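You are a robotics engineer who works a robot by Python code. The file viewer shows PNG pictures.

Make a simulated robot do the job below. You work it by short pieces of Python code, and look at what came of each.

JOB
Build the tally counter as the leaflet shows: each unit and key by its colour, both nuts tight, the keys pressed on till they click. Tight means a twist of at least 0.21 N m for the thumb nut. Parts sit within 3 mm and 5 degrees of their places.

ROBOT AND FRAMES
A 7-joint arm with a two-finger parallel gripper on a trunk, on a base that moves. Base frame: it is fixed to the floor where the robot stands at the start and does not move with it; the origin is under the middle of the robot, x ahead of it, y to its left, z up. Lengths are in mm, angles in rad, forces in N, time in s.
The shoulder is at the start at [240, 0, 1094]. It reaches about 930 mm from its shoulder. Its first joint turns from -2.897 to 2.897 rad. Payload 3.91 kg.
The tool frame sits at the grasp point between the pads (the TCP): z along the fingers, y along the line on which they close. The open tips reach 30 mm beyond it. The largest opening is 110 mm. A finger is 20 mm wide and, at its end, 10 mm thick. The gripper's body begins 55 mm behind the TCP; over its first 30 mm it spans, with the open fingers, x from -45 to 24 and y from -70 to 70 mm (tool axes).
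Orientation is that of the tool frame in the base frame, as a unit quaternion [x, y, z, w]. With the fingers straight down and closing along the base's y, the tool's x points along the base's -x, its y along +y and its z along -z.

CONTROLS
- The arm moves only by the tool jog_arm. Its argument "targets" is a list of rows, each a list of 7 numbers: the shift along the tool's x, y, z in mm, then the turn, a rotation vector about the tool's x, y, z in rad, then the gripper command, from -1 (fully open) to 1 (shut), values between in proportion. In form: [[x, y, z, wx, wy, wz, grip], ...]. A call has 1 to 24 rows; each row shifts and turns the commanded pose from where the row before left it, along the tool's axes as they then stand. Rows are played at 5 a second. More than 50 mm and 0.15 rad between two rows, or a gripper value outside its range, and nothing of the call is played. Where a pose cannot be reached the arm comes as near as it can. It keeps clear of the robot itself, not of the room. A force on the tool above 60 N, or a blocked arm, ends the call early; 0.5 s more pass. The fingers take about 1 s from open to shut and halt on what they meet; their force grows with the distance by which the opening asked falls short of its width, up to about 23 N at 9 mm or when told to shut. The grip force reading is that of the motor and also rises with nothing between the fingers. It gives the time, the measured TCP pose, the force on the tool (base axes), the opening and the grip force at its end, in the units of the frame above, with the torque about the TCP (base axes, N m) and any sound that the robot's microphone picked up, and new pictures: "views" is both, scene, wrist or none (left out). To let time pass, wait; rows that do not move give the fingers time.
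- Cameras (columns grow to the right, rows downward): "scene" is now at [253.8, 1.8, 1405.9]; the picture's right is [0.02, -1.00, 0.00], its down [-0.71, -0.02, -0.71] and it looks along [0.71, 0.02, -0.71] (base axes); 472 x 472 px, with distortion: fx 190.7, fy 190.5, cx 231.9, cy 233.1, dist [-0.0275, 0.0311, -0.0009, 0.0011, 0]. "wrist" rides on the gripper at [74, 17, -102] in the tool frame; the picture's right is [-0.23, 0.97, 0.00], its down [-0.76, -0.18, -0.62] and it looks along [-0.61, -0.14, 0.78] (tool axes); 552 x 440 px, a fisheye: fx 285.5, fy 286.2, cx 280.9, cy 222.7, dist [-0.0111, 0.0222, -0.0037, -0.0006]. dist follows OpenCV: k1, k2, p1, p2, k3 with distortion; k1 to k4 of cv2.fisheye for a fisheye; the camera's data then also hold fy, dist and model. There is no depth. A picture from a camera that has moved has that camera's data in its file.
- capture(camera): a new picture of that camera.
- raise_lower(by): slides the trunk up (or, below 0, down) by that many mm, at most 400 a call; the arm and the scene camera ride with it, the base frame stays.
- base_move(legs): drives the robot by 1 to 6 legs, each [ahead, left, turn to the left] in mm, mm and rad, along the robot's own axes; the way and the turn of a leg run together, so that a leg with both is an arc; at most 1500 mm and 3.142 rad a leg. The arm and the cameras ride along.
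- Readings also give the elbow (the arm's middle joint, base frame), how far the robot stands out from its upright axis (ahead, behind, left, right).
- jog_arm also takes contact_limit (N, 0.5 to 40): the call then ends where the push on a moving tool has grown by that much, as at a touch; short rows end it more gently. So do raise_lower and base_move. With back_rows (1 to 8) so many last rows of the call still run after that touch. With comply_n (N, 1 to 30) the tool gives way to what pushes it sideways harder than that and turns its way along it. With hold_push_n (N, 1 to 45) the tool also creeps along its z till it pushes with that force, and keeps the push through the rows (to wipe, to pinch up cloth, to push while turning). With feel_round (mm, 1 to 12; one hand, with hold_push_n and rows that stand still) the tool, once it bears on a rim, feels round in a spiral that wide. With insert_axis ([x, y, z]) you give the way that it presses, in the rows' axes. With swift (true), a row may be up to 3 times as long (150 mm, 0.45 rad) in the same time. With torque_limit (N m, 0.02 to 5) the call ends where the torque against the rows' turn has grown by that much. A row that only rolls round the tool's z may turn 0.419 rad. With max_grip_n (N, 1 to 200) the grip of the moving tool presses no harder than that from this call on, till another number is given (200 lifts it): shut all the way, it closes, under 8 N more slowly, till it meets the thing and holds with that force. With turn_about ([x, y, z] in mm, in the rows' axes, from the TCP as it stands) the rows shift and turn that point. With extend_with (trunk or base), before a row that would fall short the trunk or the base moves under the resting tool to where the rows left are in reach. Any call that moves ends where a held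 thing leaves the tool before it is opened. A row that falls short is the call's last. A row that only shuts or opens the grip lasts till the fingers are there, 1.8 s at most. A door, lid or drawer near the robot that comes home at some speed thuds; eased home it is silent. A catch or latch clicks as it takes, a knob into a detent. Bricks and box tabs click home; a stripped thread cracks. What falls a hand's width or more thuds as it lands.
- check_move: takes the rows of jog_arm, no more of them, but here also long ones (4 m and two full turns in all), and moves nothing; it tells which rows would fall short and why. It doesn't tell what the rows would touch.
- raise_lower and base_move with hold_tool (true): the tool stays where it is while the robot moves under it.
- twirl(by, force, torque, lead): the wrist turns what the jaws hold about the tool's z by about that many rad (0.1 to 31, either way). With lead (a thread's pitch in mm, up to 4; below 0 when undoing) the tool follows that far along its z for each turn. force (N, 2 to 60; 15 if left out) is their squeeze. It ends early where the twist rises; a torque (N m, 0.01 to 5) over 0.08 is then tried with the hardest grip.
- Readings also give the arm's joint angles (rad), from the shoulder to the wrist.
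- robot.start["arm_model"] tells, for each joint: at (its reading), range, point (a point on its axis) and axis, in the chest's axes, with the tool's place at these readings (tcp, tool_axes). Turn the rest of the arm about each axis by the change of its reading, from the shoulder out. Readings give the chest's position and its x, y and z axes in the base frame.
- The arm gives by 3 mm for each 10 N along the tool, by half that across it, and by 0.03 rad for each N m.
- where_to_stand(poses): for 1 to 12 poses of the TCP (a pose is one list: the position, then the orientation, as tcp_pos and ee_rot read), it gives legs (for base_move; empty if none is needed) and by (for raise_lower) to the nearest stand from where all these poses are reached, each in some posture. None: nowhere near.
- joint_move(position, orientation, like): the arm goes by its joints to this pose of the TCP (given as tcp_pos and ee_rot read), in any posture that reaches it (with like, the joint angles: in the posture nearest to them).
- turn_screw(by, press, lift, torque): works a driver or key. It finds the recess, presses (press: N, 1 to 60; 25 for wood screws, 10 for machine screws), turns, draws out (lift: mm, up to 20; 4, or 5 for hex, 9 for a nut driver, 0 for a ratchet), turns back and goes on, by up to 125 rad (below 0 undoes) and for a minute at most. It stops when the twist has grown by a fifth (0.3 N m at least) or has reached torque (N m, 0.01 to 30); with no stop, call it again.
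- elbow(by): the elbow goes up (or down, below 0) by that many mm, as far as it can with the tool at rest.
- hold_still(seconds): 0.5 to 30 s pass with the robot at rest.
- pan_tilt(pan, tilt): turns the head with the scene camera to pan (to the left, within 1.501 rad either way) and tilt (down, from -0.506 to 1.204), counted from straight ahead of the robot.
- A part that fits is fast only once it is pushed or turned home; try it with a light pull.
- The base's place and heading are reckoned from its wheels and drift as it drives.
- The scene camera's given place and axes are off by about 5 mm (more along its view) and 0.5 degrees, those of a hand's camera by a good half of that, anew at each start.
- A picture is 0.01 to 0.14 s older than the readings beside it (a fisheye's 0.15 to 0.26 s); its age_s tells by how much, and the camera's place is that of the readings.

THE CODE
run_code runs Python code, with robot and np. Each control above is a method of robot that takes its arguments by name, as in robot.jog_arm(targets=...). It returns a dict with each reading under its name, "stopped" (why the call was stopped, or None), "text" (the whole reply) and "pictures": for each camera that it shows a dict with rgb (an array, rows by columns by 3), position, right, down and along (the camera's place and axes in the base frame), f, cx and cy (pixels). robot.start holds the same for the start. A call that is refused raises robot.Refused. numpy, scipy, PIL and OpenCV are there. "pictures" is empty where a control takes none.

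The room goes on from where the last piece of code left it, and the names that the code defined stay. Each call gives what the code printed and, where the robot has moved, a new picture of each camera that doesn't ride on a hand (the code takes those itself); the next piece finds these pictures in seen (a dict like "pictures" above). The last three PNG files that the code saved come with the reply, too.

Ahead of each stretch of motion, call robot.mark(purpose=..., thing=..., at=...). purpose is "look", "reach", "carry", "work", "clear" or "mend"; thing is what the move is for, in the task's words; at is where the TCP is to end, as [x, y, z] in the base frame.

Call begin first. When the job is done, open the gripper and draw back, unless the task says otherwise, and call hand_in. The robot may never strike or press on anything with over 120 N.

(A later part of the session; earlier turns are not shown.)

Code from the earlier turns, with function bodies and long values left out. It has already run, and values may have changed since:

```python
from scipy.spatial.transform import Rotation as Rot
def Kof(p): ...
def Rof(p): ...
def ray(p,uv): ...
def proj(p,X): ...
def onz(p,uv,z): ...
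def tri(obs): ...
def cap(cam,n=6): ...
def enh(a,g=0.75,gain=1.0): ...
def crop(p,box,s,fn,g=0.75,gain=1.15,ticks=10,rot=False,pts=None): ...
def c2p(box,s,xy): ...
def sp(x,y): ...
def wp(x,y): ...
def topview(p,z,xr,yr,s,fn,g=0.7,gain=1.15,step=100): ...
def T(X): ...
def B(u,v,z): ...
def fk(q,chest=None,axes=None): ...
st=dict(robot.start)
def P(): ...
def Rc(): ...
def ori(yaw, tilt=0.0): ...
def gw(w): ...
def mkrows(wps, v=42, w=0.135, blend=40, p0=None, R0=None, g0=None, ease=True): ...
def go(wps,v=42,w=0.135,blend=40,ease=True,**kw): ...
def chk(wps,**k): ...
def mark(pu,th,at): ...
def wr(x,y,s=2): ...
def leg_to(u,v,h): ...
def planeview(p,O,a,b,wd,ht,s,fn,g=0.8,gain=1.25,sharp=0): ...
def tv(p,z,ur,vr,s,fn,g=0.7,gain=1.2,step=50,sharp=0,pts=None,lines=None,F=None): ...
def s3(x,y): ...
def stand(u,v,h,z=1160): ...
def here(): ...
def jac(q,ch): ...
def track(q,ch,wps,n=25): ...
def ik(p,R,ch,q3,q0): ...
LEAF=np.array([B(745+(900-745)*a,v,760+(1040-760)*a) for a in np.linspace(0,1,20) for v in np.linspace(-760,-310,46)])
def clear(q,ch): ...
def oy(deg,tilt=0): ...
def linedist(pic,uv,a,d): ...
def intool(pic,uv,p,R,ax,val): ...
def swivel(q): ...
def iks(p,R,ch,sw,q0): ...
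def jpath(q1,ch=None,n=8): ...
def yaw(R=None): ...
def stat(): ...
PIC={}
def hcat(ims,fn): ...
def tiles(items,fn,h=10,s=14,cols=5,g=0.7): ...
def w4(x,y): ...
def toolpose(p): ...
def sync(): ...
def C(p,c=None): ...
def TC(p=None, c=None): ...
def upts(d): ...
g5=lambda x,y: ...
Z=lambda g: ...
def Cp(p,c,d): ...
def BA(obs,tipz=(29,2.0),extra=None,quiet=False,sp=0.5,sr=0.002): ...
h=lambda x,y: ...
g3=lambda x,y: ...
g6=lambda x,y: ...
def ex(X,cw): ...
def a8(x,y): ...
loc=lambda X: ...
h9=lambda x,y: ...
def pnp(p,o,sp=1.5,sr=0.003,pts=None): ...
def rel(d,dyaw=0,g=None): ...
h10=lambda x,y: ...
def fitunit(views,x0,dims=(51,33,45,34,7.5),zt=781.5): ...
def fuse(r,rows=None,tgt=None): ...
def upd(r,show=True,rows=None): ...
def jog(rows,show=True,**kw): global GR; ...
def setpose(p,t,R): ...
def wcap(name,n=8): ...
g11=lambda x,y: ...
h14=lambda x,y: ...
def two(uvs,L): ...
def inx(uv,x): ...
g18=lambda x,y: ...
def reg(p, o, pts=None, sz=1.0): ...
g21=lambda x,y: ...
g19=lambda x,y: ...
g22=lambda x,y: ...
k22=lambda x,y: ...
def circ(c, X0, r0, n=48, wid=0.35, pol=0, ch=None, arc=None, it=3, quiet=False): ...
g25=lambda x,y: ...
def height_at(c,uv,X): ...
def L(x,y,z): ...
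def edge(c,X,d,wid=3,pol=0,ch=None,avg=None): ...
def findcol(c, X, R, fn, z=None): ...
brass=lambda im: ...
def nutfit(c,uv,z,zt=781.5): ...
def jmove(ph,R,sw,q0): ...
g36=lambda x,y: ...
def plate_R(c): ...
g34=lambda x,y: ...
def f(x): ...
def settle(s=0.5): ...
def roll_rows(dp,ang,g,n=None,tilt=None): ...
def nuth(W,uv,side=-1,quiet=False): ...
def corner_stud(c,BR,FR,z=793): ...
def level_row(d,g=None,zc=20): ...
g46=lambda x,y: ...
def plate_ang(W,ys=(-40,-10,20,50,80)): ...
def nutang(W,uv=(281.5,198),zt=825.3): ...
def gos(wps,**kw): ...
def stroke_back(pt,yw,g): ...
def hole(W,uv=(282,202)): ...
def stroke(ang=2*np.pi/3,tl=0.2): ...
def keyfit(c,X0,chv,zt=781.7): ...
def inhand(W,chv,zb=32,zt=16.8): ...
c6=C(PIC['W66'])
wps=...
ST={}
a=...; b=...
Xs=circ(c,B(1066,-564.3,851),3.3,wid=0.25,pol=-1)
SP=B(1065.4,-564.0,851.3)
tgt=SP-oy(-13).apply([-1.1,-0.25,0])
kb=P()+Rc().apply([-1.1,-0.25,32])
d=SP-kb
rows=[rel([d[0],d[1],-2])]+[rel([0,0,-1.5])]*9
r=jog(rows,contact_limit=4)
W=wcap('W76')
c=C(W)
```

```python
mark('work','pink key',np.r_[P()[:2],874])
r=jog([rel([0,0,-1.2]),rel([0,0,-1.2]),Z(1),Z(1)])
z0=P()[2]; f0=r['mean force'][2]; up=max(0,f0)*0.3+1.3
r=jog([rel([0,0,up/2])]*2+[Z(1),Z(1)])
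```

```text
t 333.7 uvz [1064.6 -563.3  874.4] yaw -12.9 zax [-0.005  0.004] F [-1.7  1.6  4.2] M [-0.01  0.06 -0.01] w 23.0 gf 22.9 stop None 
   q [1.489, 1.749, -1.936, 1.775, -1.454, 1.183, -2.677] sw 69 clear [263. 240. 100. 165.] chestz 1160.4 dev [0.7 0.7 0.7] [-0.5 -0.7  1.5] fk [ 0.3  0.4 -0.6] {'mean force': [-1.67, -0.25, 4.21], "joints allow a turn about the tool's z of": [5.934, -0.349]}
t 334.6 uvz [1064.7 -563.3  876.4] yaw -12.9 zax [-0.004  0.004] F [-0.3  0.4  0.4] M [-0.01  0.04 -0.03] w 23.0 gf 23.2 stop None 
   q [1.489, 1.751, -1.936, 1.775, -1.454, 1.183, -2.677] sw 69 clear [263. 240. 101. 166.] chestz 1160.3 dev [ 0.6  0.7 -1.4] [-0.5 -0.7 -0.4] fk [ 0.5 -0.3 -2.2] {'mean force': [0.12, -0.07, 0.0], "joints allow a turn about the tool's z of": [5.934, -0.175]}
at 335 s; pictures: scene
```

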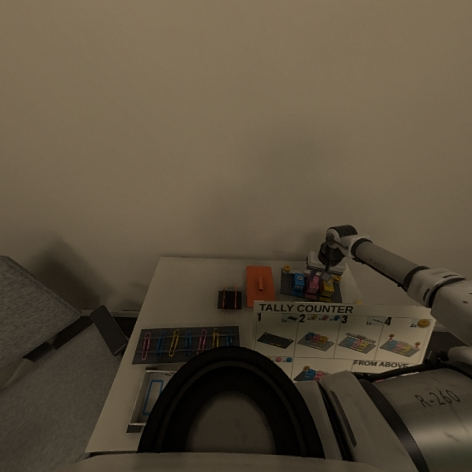

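```python
r=jog([rel([0,0,0.9])]*2+[Z(1),Z(1)])
W=wcap('W77'); c=C(W); crop(W,(220,120,350,240),7,'w2.png',rot=True)
```

```text
t 335.6 uvz [1064.8 -563.3  877.4] yaw -12.88 zax [-0.005  0.004] F [-0.   0.5 -5. ] M [0.01 0.06 0.  ] w 23.0 gf 23.0 stop None 
   q [1.489, 1.751, -1.934, 1.775, -1.452, 1.187, -2.679] sw 69 clear [262. 240. 101. 166.] chestz 1160.2 dev [ 0.8  0.6 -2.1] [-0.4 -0.8 -1.2] fk [ 0.4  0.  -2.9] {'mean force': [0.71, 0.08, -4.74], "joints allow a turn about the tool's z of": [5.934, -0.175]}
at 336 s; pictures: scene, w2.png
```

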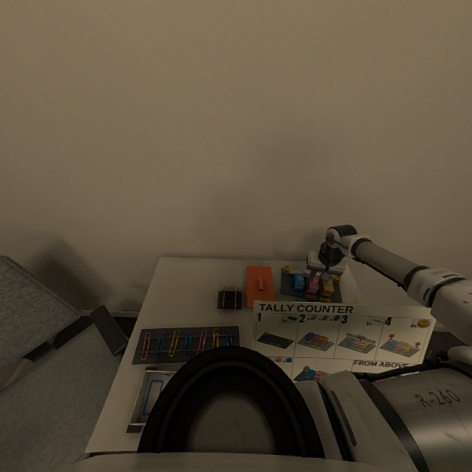

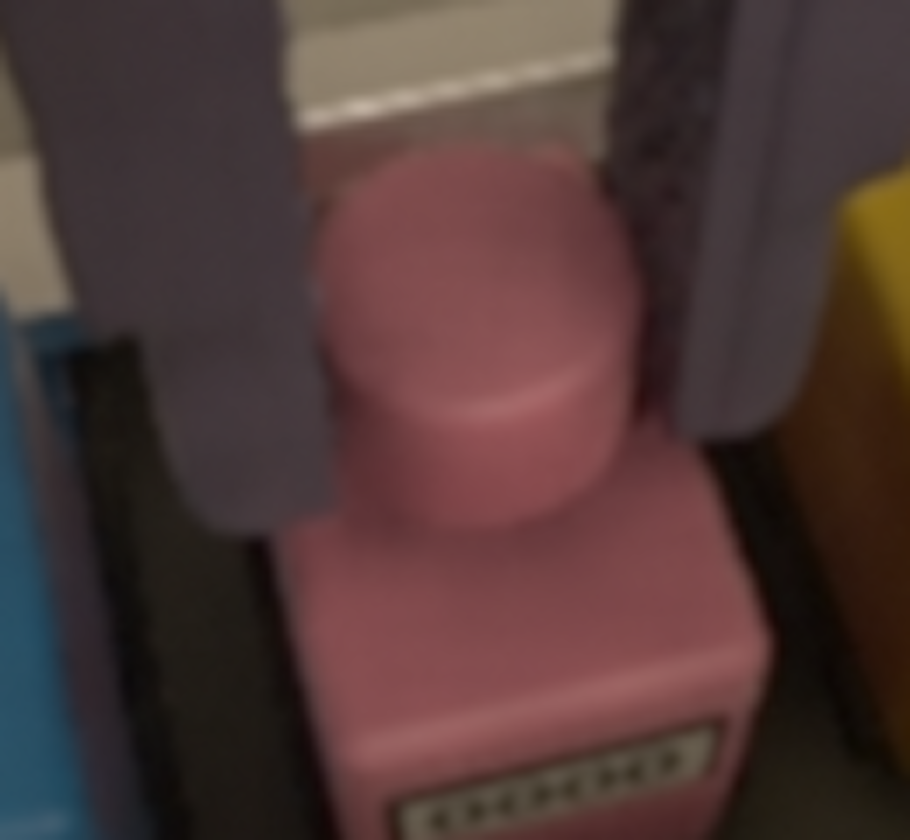

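```python
q=np.array(st['joint angles']); ch=here()
print(T(LEAF).min(0) if False else [T(x).round() for x in (LEAF[0],LEAF[-1])], LEAF.shape)
KY=B(1001,-728.6,797)
def tcp_for(pt,R,zt=24): return pt-R.apply([0,0,zt])
for yw in (-13,-30):
  for tl in (0,-10,-15,-20,-25):
    R=oy(yw,np.radians(tl)); p=tcp_for(B(1001,-728.6,792),R)
    out=[]
    for sw in (30,40,50,60,70):
        qq=iks(p,R,ch,sw,q); out.append((sw,clear(qq,ch)[2],round(qq[1],2),round(qq[2],2)))
    print(yw,tl,T(p).round(),[tuple(float(x) for x in o) for o in out],qq.round(2))
```

```text
[array([ 745., -760.,  760.]), array([ 900., -310., 1040.])] (920, 3)
-13 0 [1001. -729.  816.] [(30.0, 65.0, 1.95, -2.59), (40.0, 56.0, 1.88, -2.43), (50.0, 46.0, 1.8, -2.27), (60.0, 35.0, 1.71, -2.13), (70.0, 23.0, 1.61, -1.99)] [ 1.62  1.61 -1.99  1.41 -1.46  1.17 -3.14]
-13 -10 [1005. -730.  816.] [(30.0, 86.0, 1.89, -2.6), (40.0, 75.0, 1.83, -2.44), (50.0, 62.0, 1.76, -2.28), (60.0, 49.0, 1.67, -2.13), (70.0, 34.0, 1.58, -1.99)] [ 1.51  1.58 -1.99  1.26 -1.43  1.35 -3.18]
-13 -15 [1007. -730.  815.] [(30.0, 93.0, 1.85, -2.61), (40.0, 81.0, 1.79, -2.45), (50.0, 67.0, 1.73, -2.29), (60.0, 53.0, 1.65, -2.13), (70.0, 37.0, 1.56, -1.99)] [ 1.45  1.56 -1.99  1.17 -1.43  1.45 -3.21]
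-13 -20 [1009. -730.  815.] [(30.0, 98.0, 1.8, -2.62), (40.0, 85.0, 1.75, -2.45), (50.0, 70.0, 1.69, -2.29), (60.0, 55.0, 1.62, -2.14), (70.0, 39.0, 1.54, -1.99)] [ 1.38  1.54 -1.99  1.07 -1.43  1.54 -3.24]
-13 -25 [1011. -731.  814.] [(30.0, 99.0, 1.75, -2.63), (40.0, 85.0, 1.7, -2.46), (50.0, 71.0, 1.65, -2.3), (60.0, 55.0, 1.58, -2.14), (70.0, 38.0, 1.51, -1.99)] [ 1.31  1.51 -1.99  0.96 -1.43  1.63 -3.28]
-30 0 [1001. -729.  816.] [(30.0, 65.0, 1.95, -2.59), (40.0, 56.0, 1.88, -2.43), (50.0, 46.0, 1.8, -2.27), (60.0, 35.0, 1.71, -2.13), (70.0, 23.0, 1.61, -1.99)] [ 1.62  1.61 -1.99  1.41 -1.46  1.17 -2.84]
-30 -10 [1005. -731.  816.] [(30.0, 82.0, 1.88, -2.61), (40.0, 71.0, 1.82, -2.44), (50.0, 59.0, 1.75, -2.28), (60.0, 46.0, 1.67, -2.13), (70.0, 32.0, 1.58, -1.99)] [ 1.51  1.58 -1.99  1.23 -1.38  1.35 -2.93]
-30 -15 [1006. -732.  815.] [(30.0, 88.0, 1.83, -2.61), (40.0, 76.0, 1.78, -2.45), (50.0, 63.0, 1.71, -2.29), (60.0, 49.0, 1.64, -2.13), (70.0, 35.0, 1.56, -1.98)] [ 1.45  1.56 -1.98  1.12 -1.35  1.45 -2.98]
-30 -20 [1008. -733.  815.] [(30.0, 90.0, 1.77, -2.62), (40.0, 78.0, 1.73, -2.46), (50.0, 64.0, 1.67, -2.29), (60.0, 50.0, 1.6, -2.14), (70.0, 35.0, 1.53, -1.98)] [ 1.38  1.53 -1.98  0.99 -1.33  1.55 -3.03]
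-30 -25 [1010. -734.  814.] [(30.0, 88.0, 1.71, -2.63), (40.0, 76.0, 1.67, -2.46), (50.0, 63.0, 1.62, -2.3), (60.0, 49.0, 1.56, -2.14), (70.0, 34.0, 1.49, -1.98)] [ 1.3   1.49 -1.98  0.85 -1.32  1.65 -3.09]
at 336 s; pictures: none, as the robot has not moved
```

```python
RY=oy(-38,np.radians(-15)); pg=tcp_for(B(1001,-728.6,792),RY); print(T(pg))
def lowtip(p,R): return min((p+R.apply([x,y,29]))[2] for x in(-10,10) for y in(-30,30))
print(lowtip(pg,RY))
for sw in (38,42,46,55): 
    qg=iks(pg,RY,ch,sw,q); print(sw,qg.round(2),clear(qg,ch))
ph=pg+[0,0,60]; qh=iks(ph,RY,ch,42,q)
q0=track(q,ch,[(np.r_[P()[:2],920],Rc())],n=5)[-1]
for a in np.linspace(0,1,9):
    qq=q0+(qh-q0)*a; p,R,pts=fk(qq,*ch); print(qq.round(2),T(p).round(),round(lowtip(p,Rot.from_matrix(R))),clear(qq,ch),round(swivel(qq)),T(pts[3]).round())
for qq in track(qh,ch,[(pg,RY)],n=3): print(qq.round(2),clear(qq,ch),swivel(qq))
```

```text
[1005.895 -732.424  815.182]
784.5821804175293
38 [ 1.27  1.78 -2.48  1.1  -0.8   1.19 -3.01] [233. 198.  75. 150.]
42 [ 1.3   1.76 -2.42  1.1  -0.87  1.22 -2.99] [231. 196.  70. 150.]
46 [ 1.33  1.73 -2.35  1.1  -0.94  1.25 -2.96] [229. 194.  65. 150.]
55 [ 1.38  1.67 -2.21  1.1  -1.08  1.32 -2.92] [225. 190.  54. 150.]
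[ 1.51  1.81 -1.86  1.8  -1.38  1.24 -2.69] [1065. -563.  920.] 891 [265. 264. 136. 165.] 69 [ 724. -607. 1237.]
[ 1.49  1.82 -1.93  1.72 -1.31  1.25 -2.73] [1057. -582.  906.] 876 [264. 259. 129. 165.] 66 [ 732. -606. 1237.]
[ 1.47  1.83 -1.99  1.64 -1.25  1.25 -2.76] [1050. -602.  894.] 863 [263. 255. 123. 165.] 63 [ 739. -605. 1238.]
[ 1.45  1.83 -2.06  1.56 -1.18  1.26 -2.8 ] [1042. -622.  884.] 853 [263. 251. 118. 163.] 59 [ 745. -603. 1238.]
[ 1.42  1.84 -2.12  1.48 -1.11  1.26 -2.84] [1034. -643.  877.] 846 [262. 248. 114. 160.] 56 [ 752. -601. 1238.]
[ 1.4   1.85 -2.18  1.4  -1.04  1.27 -2.87] [1026. -665.  872.] 841 [261. 244. 111. 156.] 53 [ 759. -599. 1239.]
[ 1.38  1.85 -2.25  1.33 -0.97  1.27 -2.91] [1019. -687.  870.] 839 [260. 241. 110. 151.] 49 [ 765. -598. 1240.]
[ 1.36  1.86 -2.31  1.25 -0.91  1.28 -2.94] [1012. -709.  871.] 840 [259. 238. 110. 145.] 46 [ 771. -596. 1240.]
[ 1.33  1.87 -2.38  1.17 -0.84  1.28 -2.98] [1006. -732.  875.] 845 [257. 236. 111. 138.] 42 [ 777. -593. 1241.]
[ 1.32  1.83 -2.39  1.15 -0.85  1.26 -2.98] [252. 223.  97. 142.] 42.07713172130959
[ 1.31  1.8  -2.4   1.13 -0.86  1.24 -2.98] [243. 210.  83. 146.] 42.15635462763587
[ 1.3   1.76 -2.41  1.1  -0.87  1.22 -2.99] [231. 196.  70. 150.] 42.24029656250474
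at 336 s; pictures: none, as the robot has not moved
```

```python
for yw in (-48,-55):
  for tl in (-10,-13,-16):
    R_=oy(yw,np.radians(tl)); p_=tcp_for(B(1001,-728.6,792),R_); qg=iks(p_,R_,ch,41,q); print(yw,tl,qg.round(2),clear(qg,ch))
RY=oy(-48,np.radians(-13)); pg=tcp_for(B(1001,-728.6,792),RY); print(T(pg),lowtip(pg,RY))
ph=pg+[0,0,70]; qh=iks(ph,RY,ch,41,q)
q0=track(q,ch,[(np.r_[P()[:2],940],Rc())],n=5)[-1]
for a in np.linspace(0,1,9):
    qq=q0+(qh-q0)*a; p,R,pts=fk(qq,*ch); print(qq.round(2),T(p).round(),round(lowtip(p,Rot.from_matrix(R))),clear(qq,ch),round(swivel(qq)),T(p+R@np.array([74,17,-102])).round())
# leaflet's top edge as now seen
S=seen['scene']; cs=C(S) if 'tcp' in S else S
pts=proj(cs,np.array([B(881,v,1044) for v in np.linspace(-317,-745,8)]))
crop(S,(230,220,472,420),4,'s.png',pts=pts)
```

```text
-48 -10 [ 1.35  1.81 -2.42  1.21 -0.86  1.09 -2.8 ] [251. 220.  65. 130.]
-48 -13 [ 1.33  1.78 -2.43  1.14 -0.83  1.16 -2.84] [242. 207.  67. 138.]
-48 -16 [ 1.3   1.75 -2.43  1.06 -0.8   1.24 -2.87] [228. 193.  67. 147.]
-55 -10 [ 1.36  1.81 -2.42  1.21 -0.84  1.08 -2.7 ] [252. 221.  63. 126.]
-55 -13 [ 1.33  1.78 -2.43  1.14 -0.8   1.15 -2.74] [243. 208.  64. 133.]
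-55 -16 [ 1.31  1.75 -2.43  1.06 -0.77  1.23 -2.78] [230. 195.  64. 141.]
[1004.613 -732.612  815.385] 784.8786391326352
[ 1.52  1.84 -1.83  1.8  -1.35  1.26 -2.7 ] [1065. -563.  940.] 911 [265. 274. 151. 165.] 69 [ 997. -531. 1042.]
[ 1.5   1.85 -1.9   1.73 -1.28  1.26 -2.72] [1058. -581.  925.] 895 [265. 270. 144. 164.] 66 [ 998. -547. 1032.]
[ 1.48  1.86 -1.97  1.65 -1.21  1.26 -2.73] [1050. -600.  912.] 881 [265. 267. 136. 162.] 62 [ 998. -565. 1022.]
[ 1.46  1.87 -2.04  1.58 -1.14  1.25 -2.75] [1042. -619.  901.] 870 [264. 264. 130. 159.] 59 [ 997. -583. 1014.]
[ 1.44  1.87 -2.11  1.51 -1.07  1.25 -2.76] [1034. -640.  893.] 861 [264. 261. 125. 155.] 56 [ 995. -602. 1008.]
[ 1.42  1.88 -2.18  1.43 -1.    1.25 -2.78] [1027. -662.  887.] 855 [263. 258. 120. 150.] 52 [ 993. -622. 1003.]
[ 1.4   1.89 -2.24  1.36 -0.93  1.24 -2.8 ] [1019. -685.  883.] 852 [262. 256. 117. 143.] 48 [ 991. -643. 1000.]
[ 1.38  1.9  -2.31  1.28 -0.86  1.24 -2.81] [1012. -708.  883.] 852 [262. 254. 115. 136.] 45 [ 988. -663. 1000.]
[ 1.36  1.91 -2.38  1.21 -0.79  1.23 -2.83] [1005. -733.  885.] 855 [261. 252. 114. 127.] 41 [ 984. -685. 1001.]
at 336 s; pictures: s.png
```

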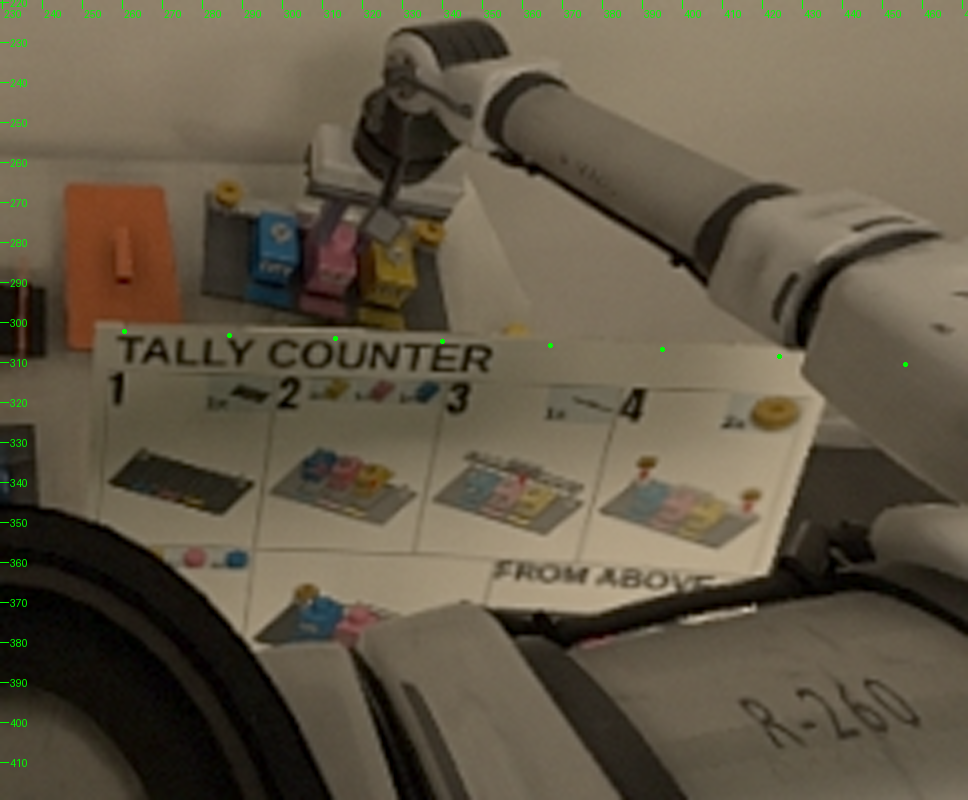

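```python
mark('clear','pink key',np.r_[P()[:2],940])
jog([rel([0,0,-1],g=gw(40))],show=False)
go([(np.r_[P()[:2],940],Rc(),gw(40))])
mark('reach','yellow key',pg)
jmove(ph,RY,41,qh); settle()
W=wcap('W78'); c=C(W); crop(W,(0,0,552,440),2,'w.png',rot=True)
KY,pts=keyfit(c,B(1001,-728.6,797),[(1,1,-2),(1,1,-2.6)])
crop(W,(240,115,320,195),10,'w2.png',rot=True,pts=pts)
```

```text
t 338.0 uvz [1064.9 -563.2  940.1] yaw -12.83 zax [-0.004  0.004] F [0.  0.6 1.8] M [0.   0.01 0.  ] w 39.7 gf 0.1 stop None 
   q [1.524, 1.84, -1.834, 1.801, -1.354, 1.264, -2.702] sw 69 clear [266. 274. 151. 165.] chestz 1160.3 dev [-0.3  0.2  0.8] [-0.1  0.8 -0.3] fk [-0.1 -0.2 -0.5] {"joints allow a turn about the tool's z of": [1.92, -0.175]}
t 339.5 uvz [1004.5 -733.2  886.3] yaw -48.18 zax [-0.152  0.17 ] F [ 0.   0.3 -0.1] M [ 0.01 -0.01 -0.05] w 39.7 gf 0.1 stop None 
   q [1.421, 1.834, -2.234, 1.201, -0.935, 1.307, -2.772] sw 50 clear [262. 244. 105. 127.] chestz 1160.4 dev [-0.4 -0.3  0.2] [ 0.4  0.3 -0.2] fk [-0.3  0.1 -2.2] {}
t 340.0 uvz [1004.5 -733.   886.1] yaw -48.14 zax [-0.153  0.168] F [-0.5  0.5  0. ] M [-0.01 -0.02  0.  ] w 39.7 gf 0.2 stop None 
   q [1.421, 1.836, -2.234, 1.206, -0.937, 1.306, -2.768] sw 50 clear [262. 245. 105. 127.] chestz 1160.3 dev [-0.3 -0.2  0. ] [ 0.4  0.6 -0.2] fk [-0.3  0.9 -2. ] {'mean force': [0.14, 0.17, 0.17]}
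top [1000.531 -728.455  797.   ] 11.62 0.06 foot [1001.776 -732.005  781.7  ] 12.67 0.11 -> [1001.477 -730.997  785.492]
at 340 s; pictures: scene, w.png, w2.png
```

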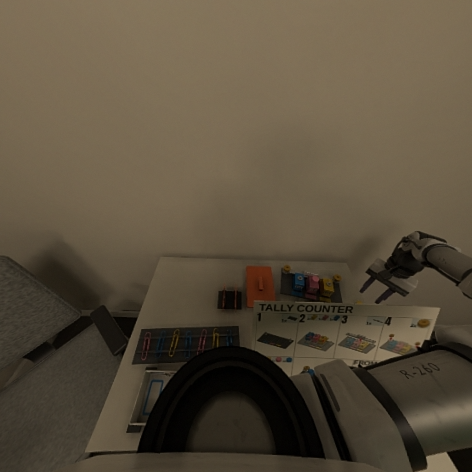

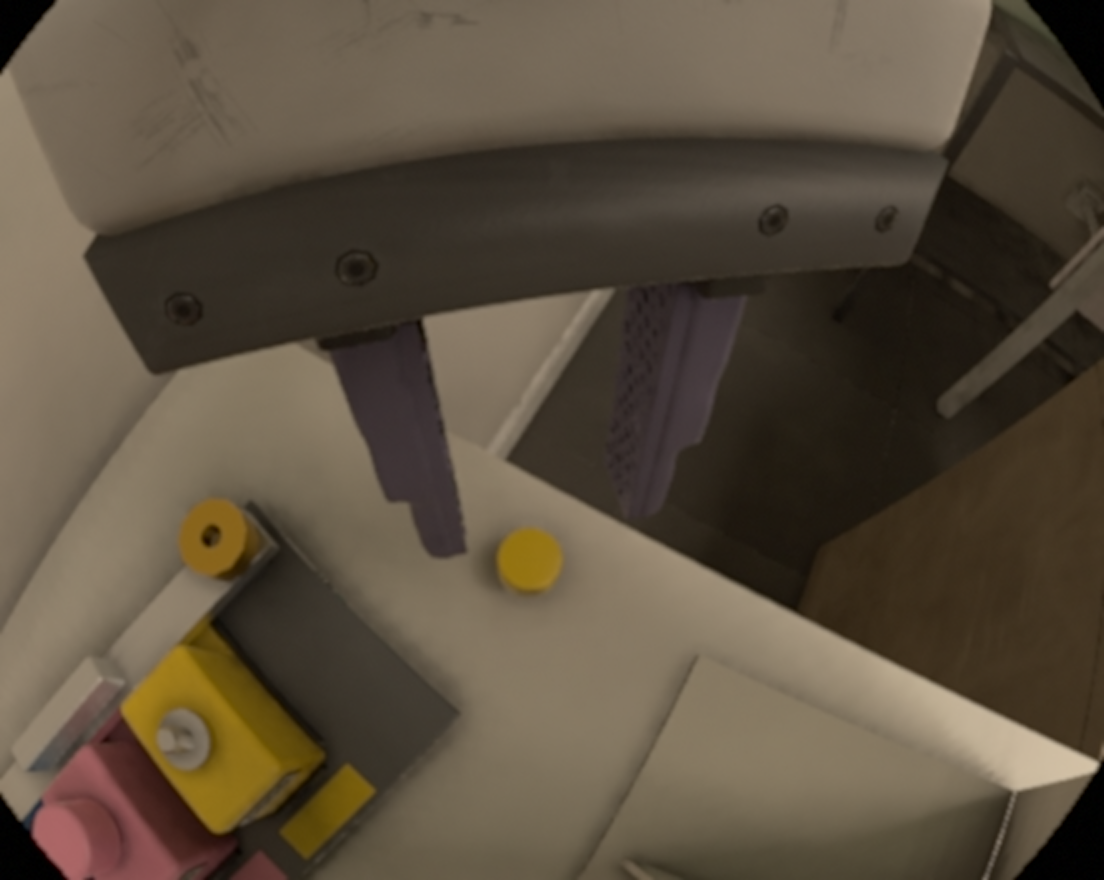

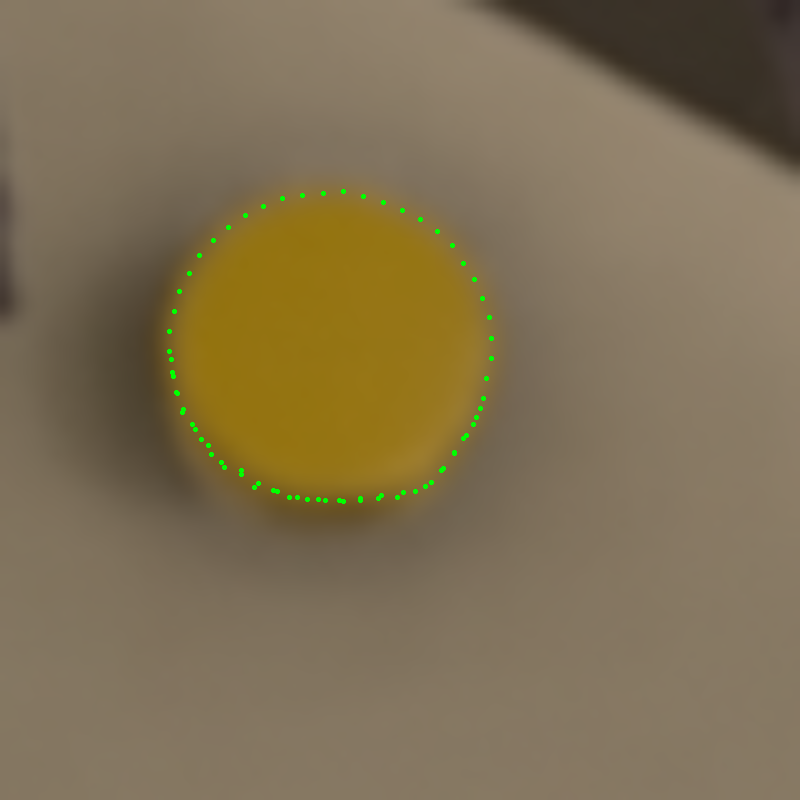

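```python
S=cap('scene'); crop(S,(340,220,472,380),7,'s.png')
cs=S
for z in (1035,1044,1050): print(z,T(onz(cs,(252.3,300.3),z)),T(onz(cs,(439.8,307),z)))
print(T(onz(c,wr(1014,793),783)),T(onz(c,wr(697,655),783)))
q=np.array(st['joint angles']); ch=here()
KY=B(1000.6,-728.4,796.8); pg=tcp_for(np.r_[KY[:2],792],RY)
qg=track(q,ch,[(pg,RY)],n=5)[-1]; print(qg,clear(qg,ch))
p,R,pts=fk(qg,*ch); print([T(x).round() for x in pts])
A_,B_=onz(cs,(252.3,300.3),1044),onz(cs,(439.8,307),1044)
E=A_+np.linspace(0,1,200)[:,None]*(B_-A_)
fa=pts[4]-pts[5]; fa/=np.linalg.norm(fa)
for s_ in range(0,361,30): print(s_,np.linalg.norm(E-(pts[5]+s_*fa),axis=1).min().round())
p,R,pts=fk(q,*ch); fa=pts[4]-pts[5]; fa/=np.linalg.norm(fa)
crop(S,(340,220,472,380),7,'s.png',pts=proj(cs,np.array([pts[5]+s_*fa for s_ in range(0,361,30)])))
```

```text
1035 [ 889.914 -298.868 1035.   ] [ 890.893 -728.639 1035.   ]
1044 [ 885.599 -298.001 1044.   ] [ 886.557 -718.929 1044.   ]
1050 [ 882.722 -297.424 1050.   ] [ 883.666 -712.456 1050.   ]
[ 734.727 -728.54   783.   ] [ 926.396 -728.461  783.   ]
[ 1.388  1.718 -2.282  1.14  -0.984  1.228 -2.779] [239. 204.  55. 137.]
[array([ 667., -258., 1260.]), array([ 667., -258., 1160.]), array([ 687., -363., 1176.]), array([ 762., -606., 1190.]), array([ 846., -679., 1144.]), array([1035., -767., 1015.]), array([1024., -755.,  947.])]
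0 159.0
30 131.0
60 105.0
90 83.0
120 66.0
150 60.0
180 66.0
210 83.0
240 104.0
270 128.0
300 153.0
330 179.0
360 206.0
at 340 s; pictures: s.png
```

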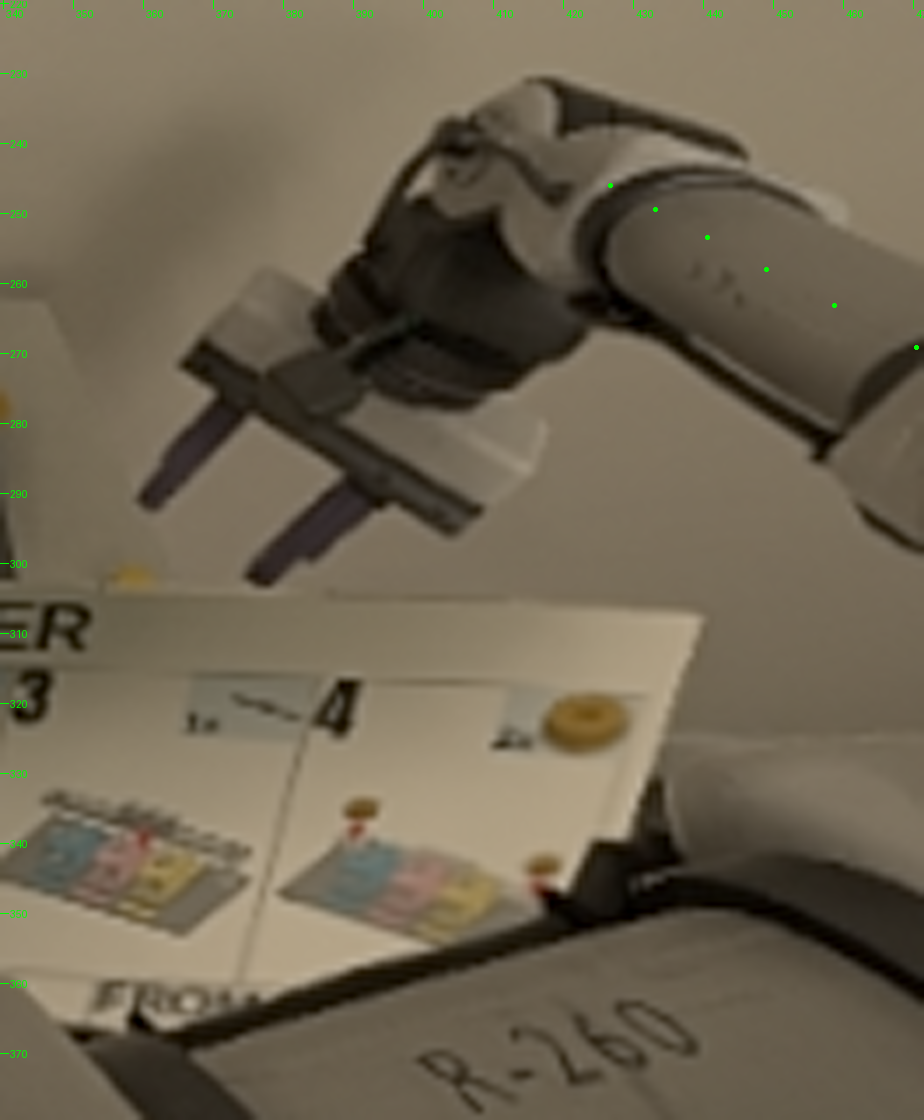

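```python
gos([(pg+[0,0,30],RY,None),(pg,RY,None)],v=20,blend=10)
W=wcap('W79'); c=C(W)
Xt,rt,e,pt=circ(c,KY,11.6,wid=0.2,pol=-1,ch=(1,1,-2)); print(T(Xt),rt,e)
c8=C(PIC['W78']); print(T(tri([(c,proj(c,Xt)),(C(PIC['W74']),proj(C(PIC['W74']),B(1000.822,-728.043,797)))])[0]))
crop(W,(220,120,350,240),7,'w2.png',rot=True,pts=pt)
print(T(P()+Rc().apply([0,0,24])),lowtip(P(),Rc()))
```

```text
t 341.6 uvz [1004.4 -732.5  815.4] yaw -48.03 zax [-0.152  0.167] F [-0.8 -0.4 -0.5] M [0.01 0.04 0.02] w 39.7 gf 0.0 stop None 
   q [1.447, 1.632, -2.114, 1.136, -1.162, 1.321, -2.726] sw 61 clear [233. 198.  41. 138.] chestz 1159.8 dev [ 1.4 -0.5 -0.4] [-0.8  0.2  0.4] fk [-0.1 -0.2 -1.1] {"joints allow a turn about the tool's z of": [5.76, -0.175]}
[1000.029 -728.036  796.8  ] 11.429800877849406 0.10893834885804665
[1000.437 -728.157  796.724]
[1000.766 -728.511  792.014] 784.852460823744
at 342 s; pictures: scene, w2.png
```

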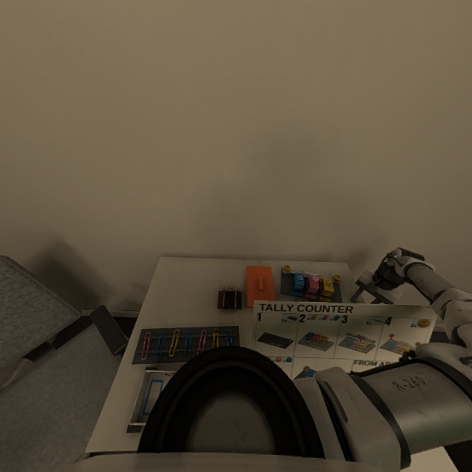

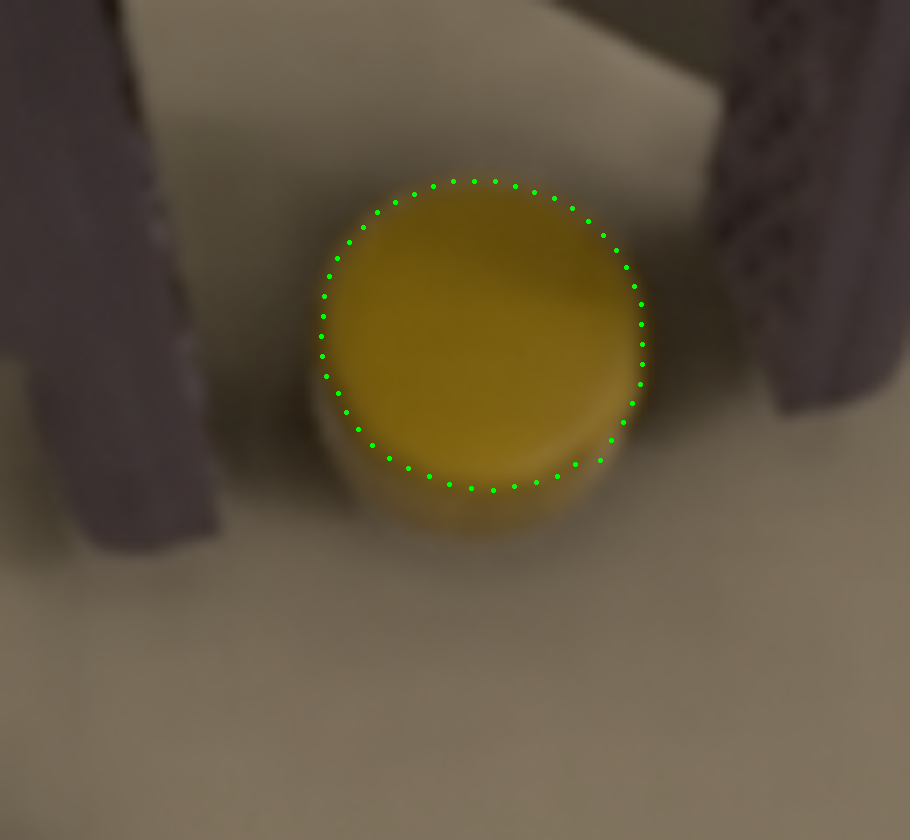

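```python
S2=cap('scene'); q=np.array(st['joint angles']); ch=here()
p,R,pts=fk(q,*ch); fa=pts[4]-pts[5]; fa/=np.linalg.norm(fa)
for z in (1035,1044):
    A_,B_=onz(S,(252.3,300.3),z),onz(S,(439.8,307),z); E=A_+np.linspace(0,1,200)[:,None]*(B_-A_)
    print(z,[(s_,np.linalg.norm(E-(pts[5]+s_*fa),axis=1).min().round()) for s_ in range(90,241,15)])
crop(S2,(240,230,472,380),4,'s.png'); crop(S,(240,230,472,380),4,'s0.png')
```

```text
1035 [(90, np.float64(73.0)), (105, np.float64(63.0)), (120, np.float64(55.0)), (135, np.float64(51.0)), (150, np.float64(50.0)), (165, np.float64(52.0)), (180, np.float64(59.0)), (195, np.float64(67.0)), (210, np.float64(78.0)), (225, np.float64(89.0)), (240, np.float64(101.0))]
1044 [(90, np.float64(77.0)), (105, np.float64(65.0)), (120, np.float64(55.0)), (135, np.float64(47.0)), (150, np.float64(44.0)), (165, np.float64(45.0)), (180, np.float64(50.0)), (195, np.float64(58.0)), (210, np.float64(68.0)), (225, np.float64(79.0)), (240, np.float64(91.0))]
at 342 s; pictures: s.png, s0.png
```

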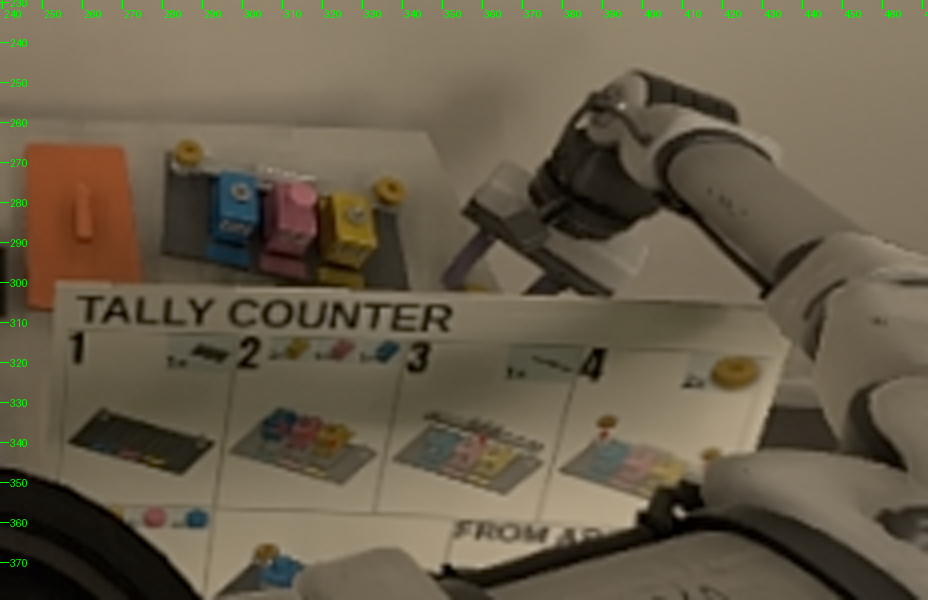

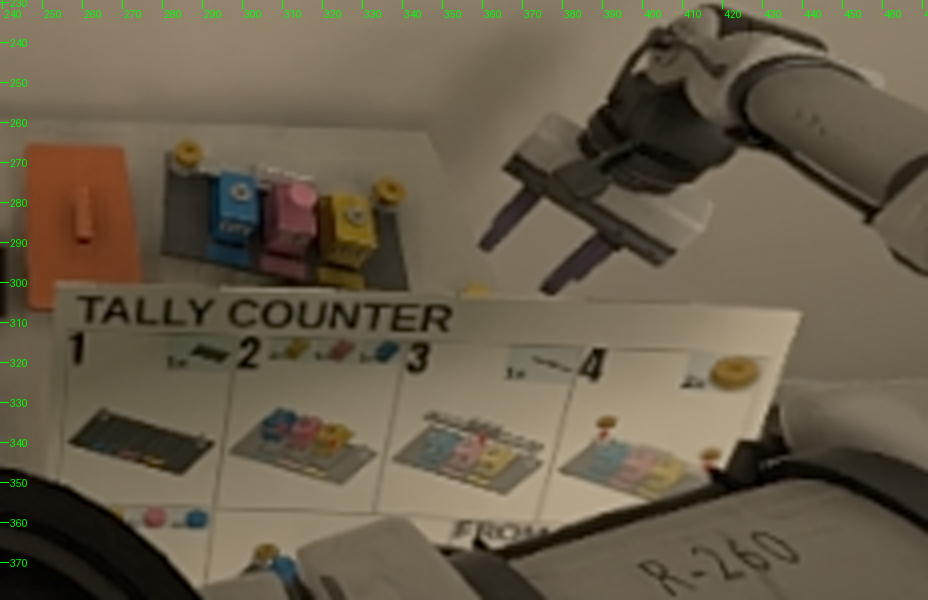

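```python
r=upd(robot.elbow(by=30))
d=np.r_[KY[:2],792]-(P()+Rc().apply([0,0,24])); print(T(d))
if np.linalg.norm(d)<3:
    r=jog([Z(1)])
    W=wcap('W80'); c=C(W); Xt,rt,e,pt=circ(c,KY,11.6,wid=0.2,pol=-1,ch=(1,1,-2)); print(T(Xt),rt,e)
    RG=Rc(); KT=RG.inv().apply(Xt-P()); KB=RG.inv().apply(np.r_[Xt[:2],781.7]-P()); print(KT,KB)
    crop(W,(220,120,350,240),7,'w2.png',rot=True,pts=pt)
```

```text
t 342.6 uvz [1005.3 -732.4  814.9] yaw -48.06 zax [-0.153  0.167] F [-0.6  0.   0.6] M [-0.04  0.01 -0.03] w 39.7 gf 0.0 stop None 
   q [1.374, 1.723, -2.307, 1.134, -0.96, 1.216, -2.787] sw 49 clear [239. 204.  58. 139.] chestz 1162.5 dev [ 1.1 -0.4 -0.4] [-1.1  0.4  0.4] fk [-0.1 -1.4  0.3] {}
[-0.984  0.031  0.464]
t 343.1 uvz [1005.  -732.5  814.7] yaw -47.98 zax [-0.148  0.167] F [ 0.5 -0.1 -0.1] M [ 0.   -0.02 -0.01] w 23.2 gf 22.9 stop None 
   q [1.381, 1.723, -2.304, 1.141, -0.962, 1.21, -2.787] sw 49 clear [240. 205.  56. 137.] chestz 1162.5 dev [ 0.5 -0.6 -0.9] [-1.   0.5  0.6] fk [-1.  -1.2 -0.1] {'mean force': [-0.33, 0.11, 0.12], "joints allow a turn about the tool's z of": [5.76, -0.175]}
[1001.117 -728.367  796.8  ] 11.500051289097762 0.16278909226929095
[ 1.503 -0.144 18.754] [-1.87  -0.165 33.472]
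at 343 s; pictures: scene, w2.png
```

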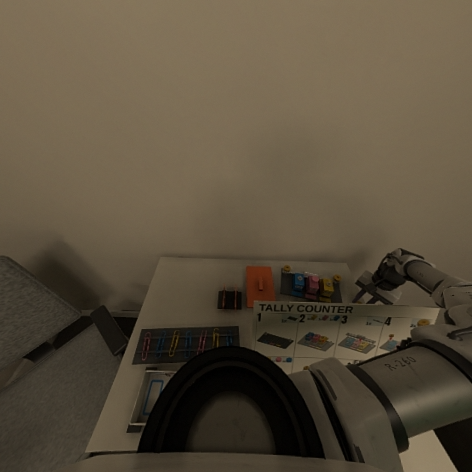

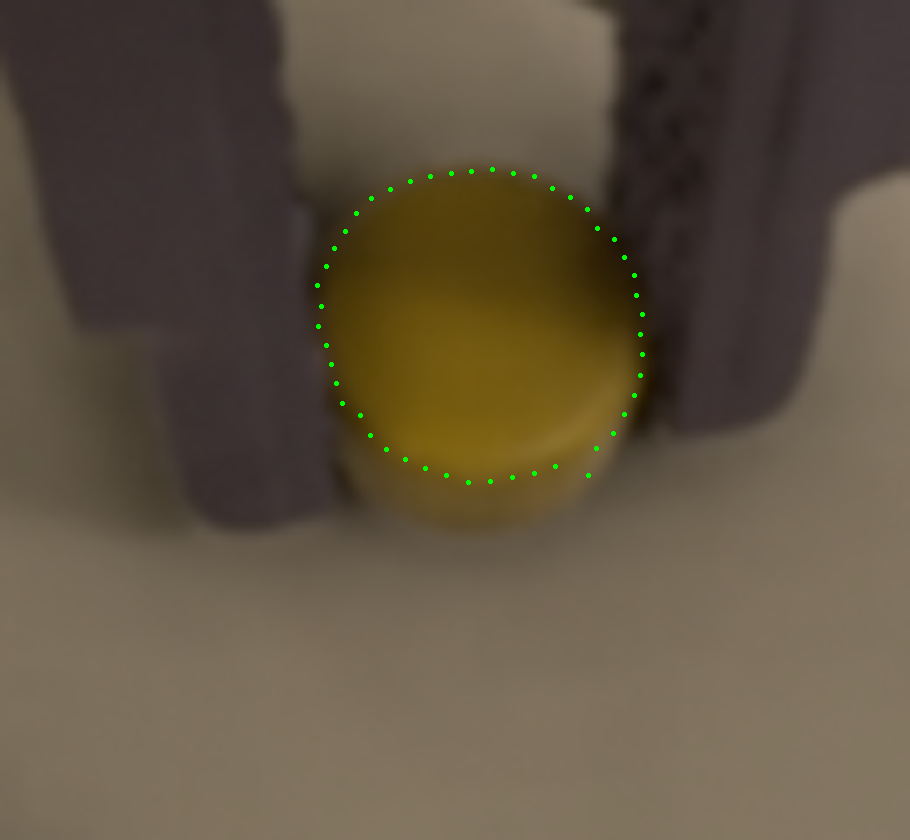

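```python
c4=C(PIC['W74']); c8=C(PIC['W78'])
X8=circ(c8,onz(c8,wr(184,740),842),9,wid=0.25,pol=-1,ch=(-0.5,0,1))[0]; print(T(X8))
Xy,res=tri([(c4,proj(c4,ST['yellow'])),(c8,proj(c8,X8))]); print(T(Xy),res)
SY=np.r_[Xy[:2],851.3]
pt0=SY-RG.apply(KB); print(T(pt0))
mark('carry','yellow key',pt0-[0,0,8])
hv=pt0+B(0,-14,24)
wps=[(P()+B(6,2,70),RG,1),(P()+B(22,40,100),RG,1),(hv,RG,1)]
gos(wps,v=36,blend=30)
W=wcap('W81'); c=C(W); crop(W,(0,0,552,440),2,'w.png',rot=True)
X,r_,e,pp=circ(c,np.r_[SY[:2],842],9,wid=0.25,pol=-1,ch=(-0.5,0,1)); print(T(X),r_,e)
Xt,rt,e,pt=circ(c,P()+Rc().apply(KT),11.5,wid=0.2,pol=-1,ch=(1,1,-2)); print(Rc().inv().apply(Xt-P()),rt,e)
crop(W,(220,110,350,240),7,'w2.png',rot=True,pts=np.r_[pp,pt])
```

```text
[1055.179 -616.038  842.   ]
[1055.102 -615.996  841.891] [array([0.1, 0.2]), array([-0.2, -0.1])]
[1058.974 -620.118  884.344]
t 345.0 uvz [1058.5 -633.7  908.6] yaw -47.94 zax [-0.147  0.167] F [ 0.2 -0.9  0.7] M [ 0.01 -0.    0.05] w 23.0 gf 23.0 stop None 
   q [1.408, 1.838, -2.042, 1.435, -1.056, 1.328, -2.459] sw 60 clear [262. 245. 138. 176.] chestz 1160.8 dev [-0.9 -0.1 -0.2] [0.3 0.7 0.6] fk [ 0.2  2.  -0.1] {"joints allow a turn about the tool's z of": [5.585, -0.524]}
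[1055.187 -617.589  842.   ] 9.031737973595915 0.11700958387164562
[ 1.677 -0.319 18.793] 11.377018322351667 0.26557876533762226
at 345 s; pictures: scene, w.png, w2.png
```

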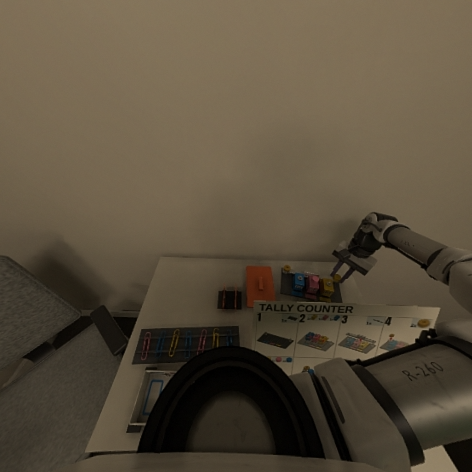

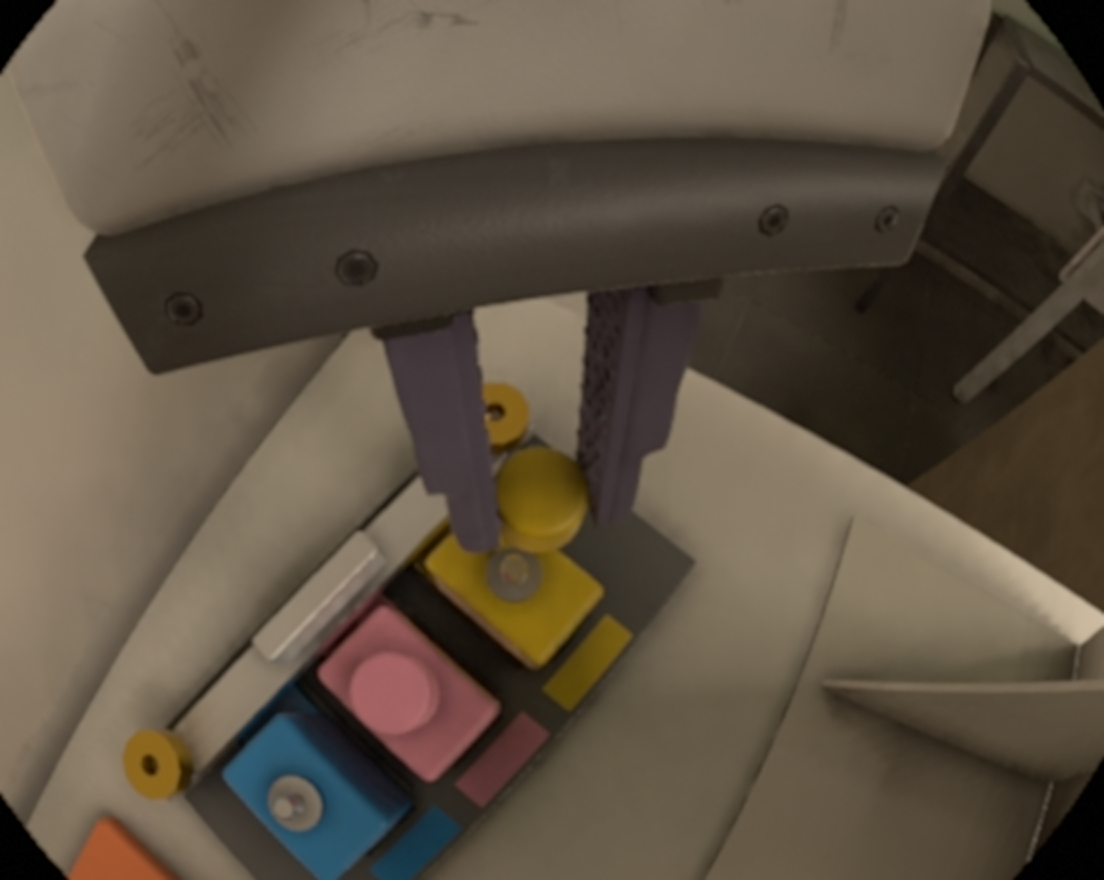

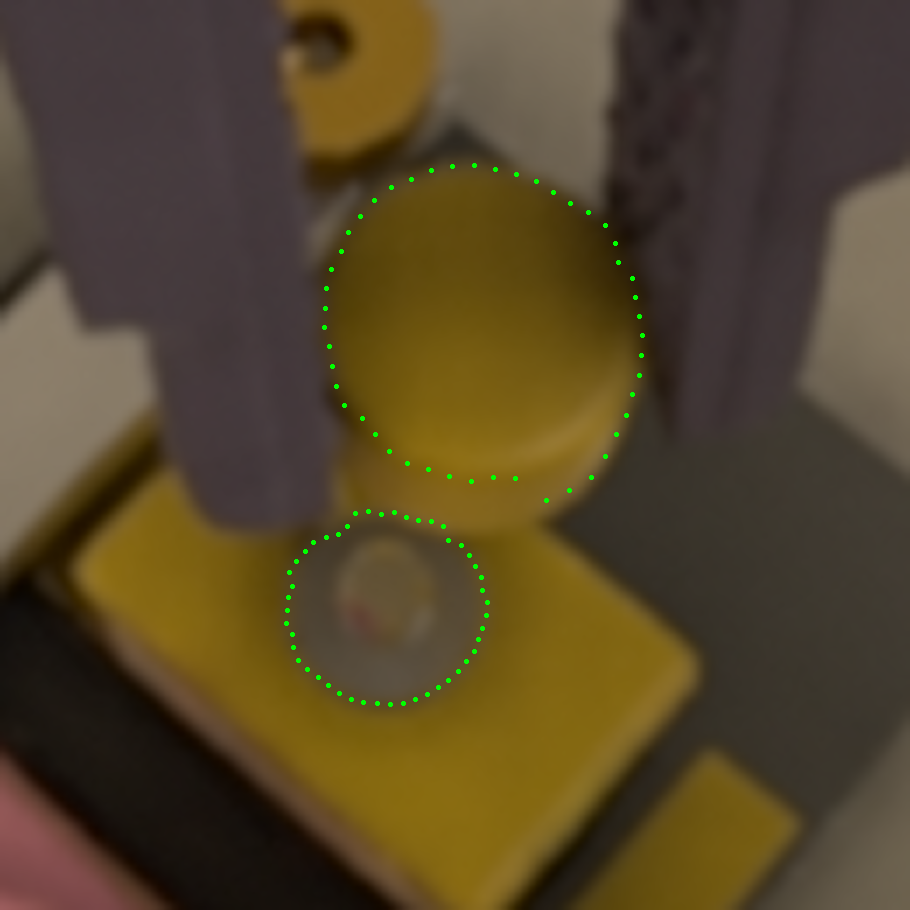

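```python
W=wcap('W82'); c=C(W)
X,r_,e,pp=circ(c,np.r_[SY[:2],842],9,wid=0.25,pol=-1,ch=(-0.5,0,1)); print(T(X),r_,e)
SY2=np.r_[(0.75*X+0.25*SY)[:2],851.3]
pt0=SY2-RG.apply(KB)
gos([(pt0+B(0,-1,14),RG,1),(pt0+[0,0,5],RG,1)],v=12,blend=6)
W=wcap('W83'); c=C(W); crop(W,(220,110,350,240),7,'w.png',rot=True,pts=proj(c,np.r_[SY2[:2],842]+9*np.c_[np.cos(np.arange(0,6.28,0.3)),np.sin(np.arange(0,6.28,0.3)),0*np.arange(0,6.28,0.3)]))
# blue collar as a reference in both pictures
for n_ in ('W82','W83'):
    cc=C(PIC[n_]); print(T(circ(cc,B(1075.5,-513.5,842),9,wid=0.3,pol=-1,ch=(1,0,-1))[0]),T(circ(cc,B(1065.4,-564.5,858),11.5,wid=0.2,pol=-1,ch=(1,0,0))[0]))
print(T(SY2-P()-Rc().apply(KB)))
```

```text
[1055.187 -617.573  842.   ] 9.052493138475484 0.10887074418348863
t 346.3 uvz [1058.8 -621.4  889.2] yaw -48.01 zax [-0.15   0.167] F [-0.1 -0.7 -0.3] M [ 0.01 -0.    0.  ] w 23.0 gf 23.1 stop None 
   q [1.398, 1.815, -2.061, 1.456, -1.077, 1.3, -2.426] sw 60 clear [260. 236. 125. 180.] chestz 1160.8 dev [ 0.1 -0.2 -0.1] [-0.8  0.1 -0.5] fk [-0.6  0.2 -0.2] {"joints allow a turn about the tool's z of": [5.585, -0.524]}
[1076.012 -514.966  842.   ] [1066.01  -565.701  858.   ]
[1075.703 -514.283  842.   ] [1065.774 -564.933  858.   ]
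[ 0.282  0.048 -4.823]
at 346 s; pictures: scene, w.png
```

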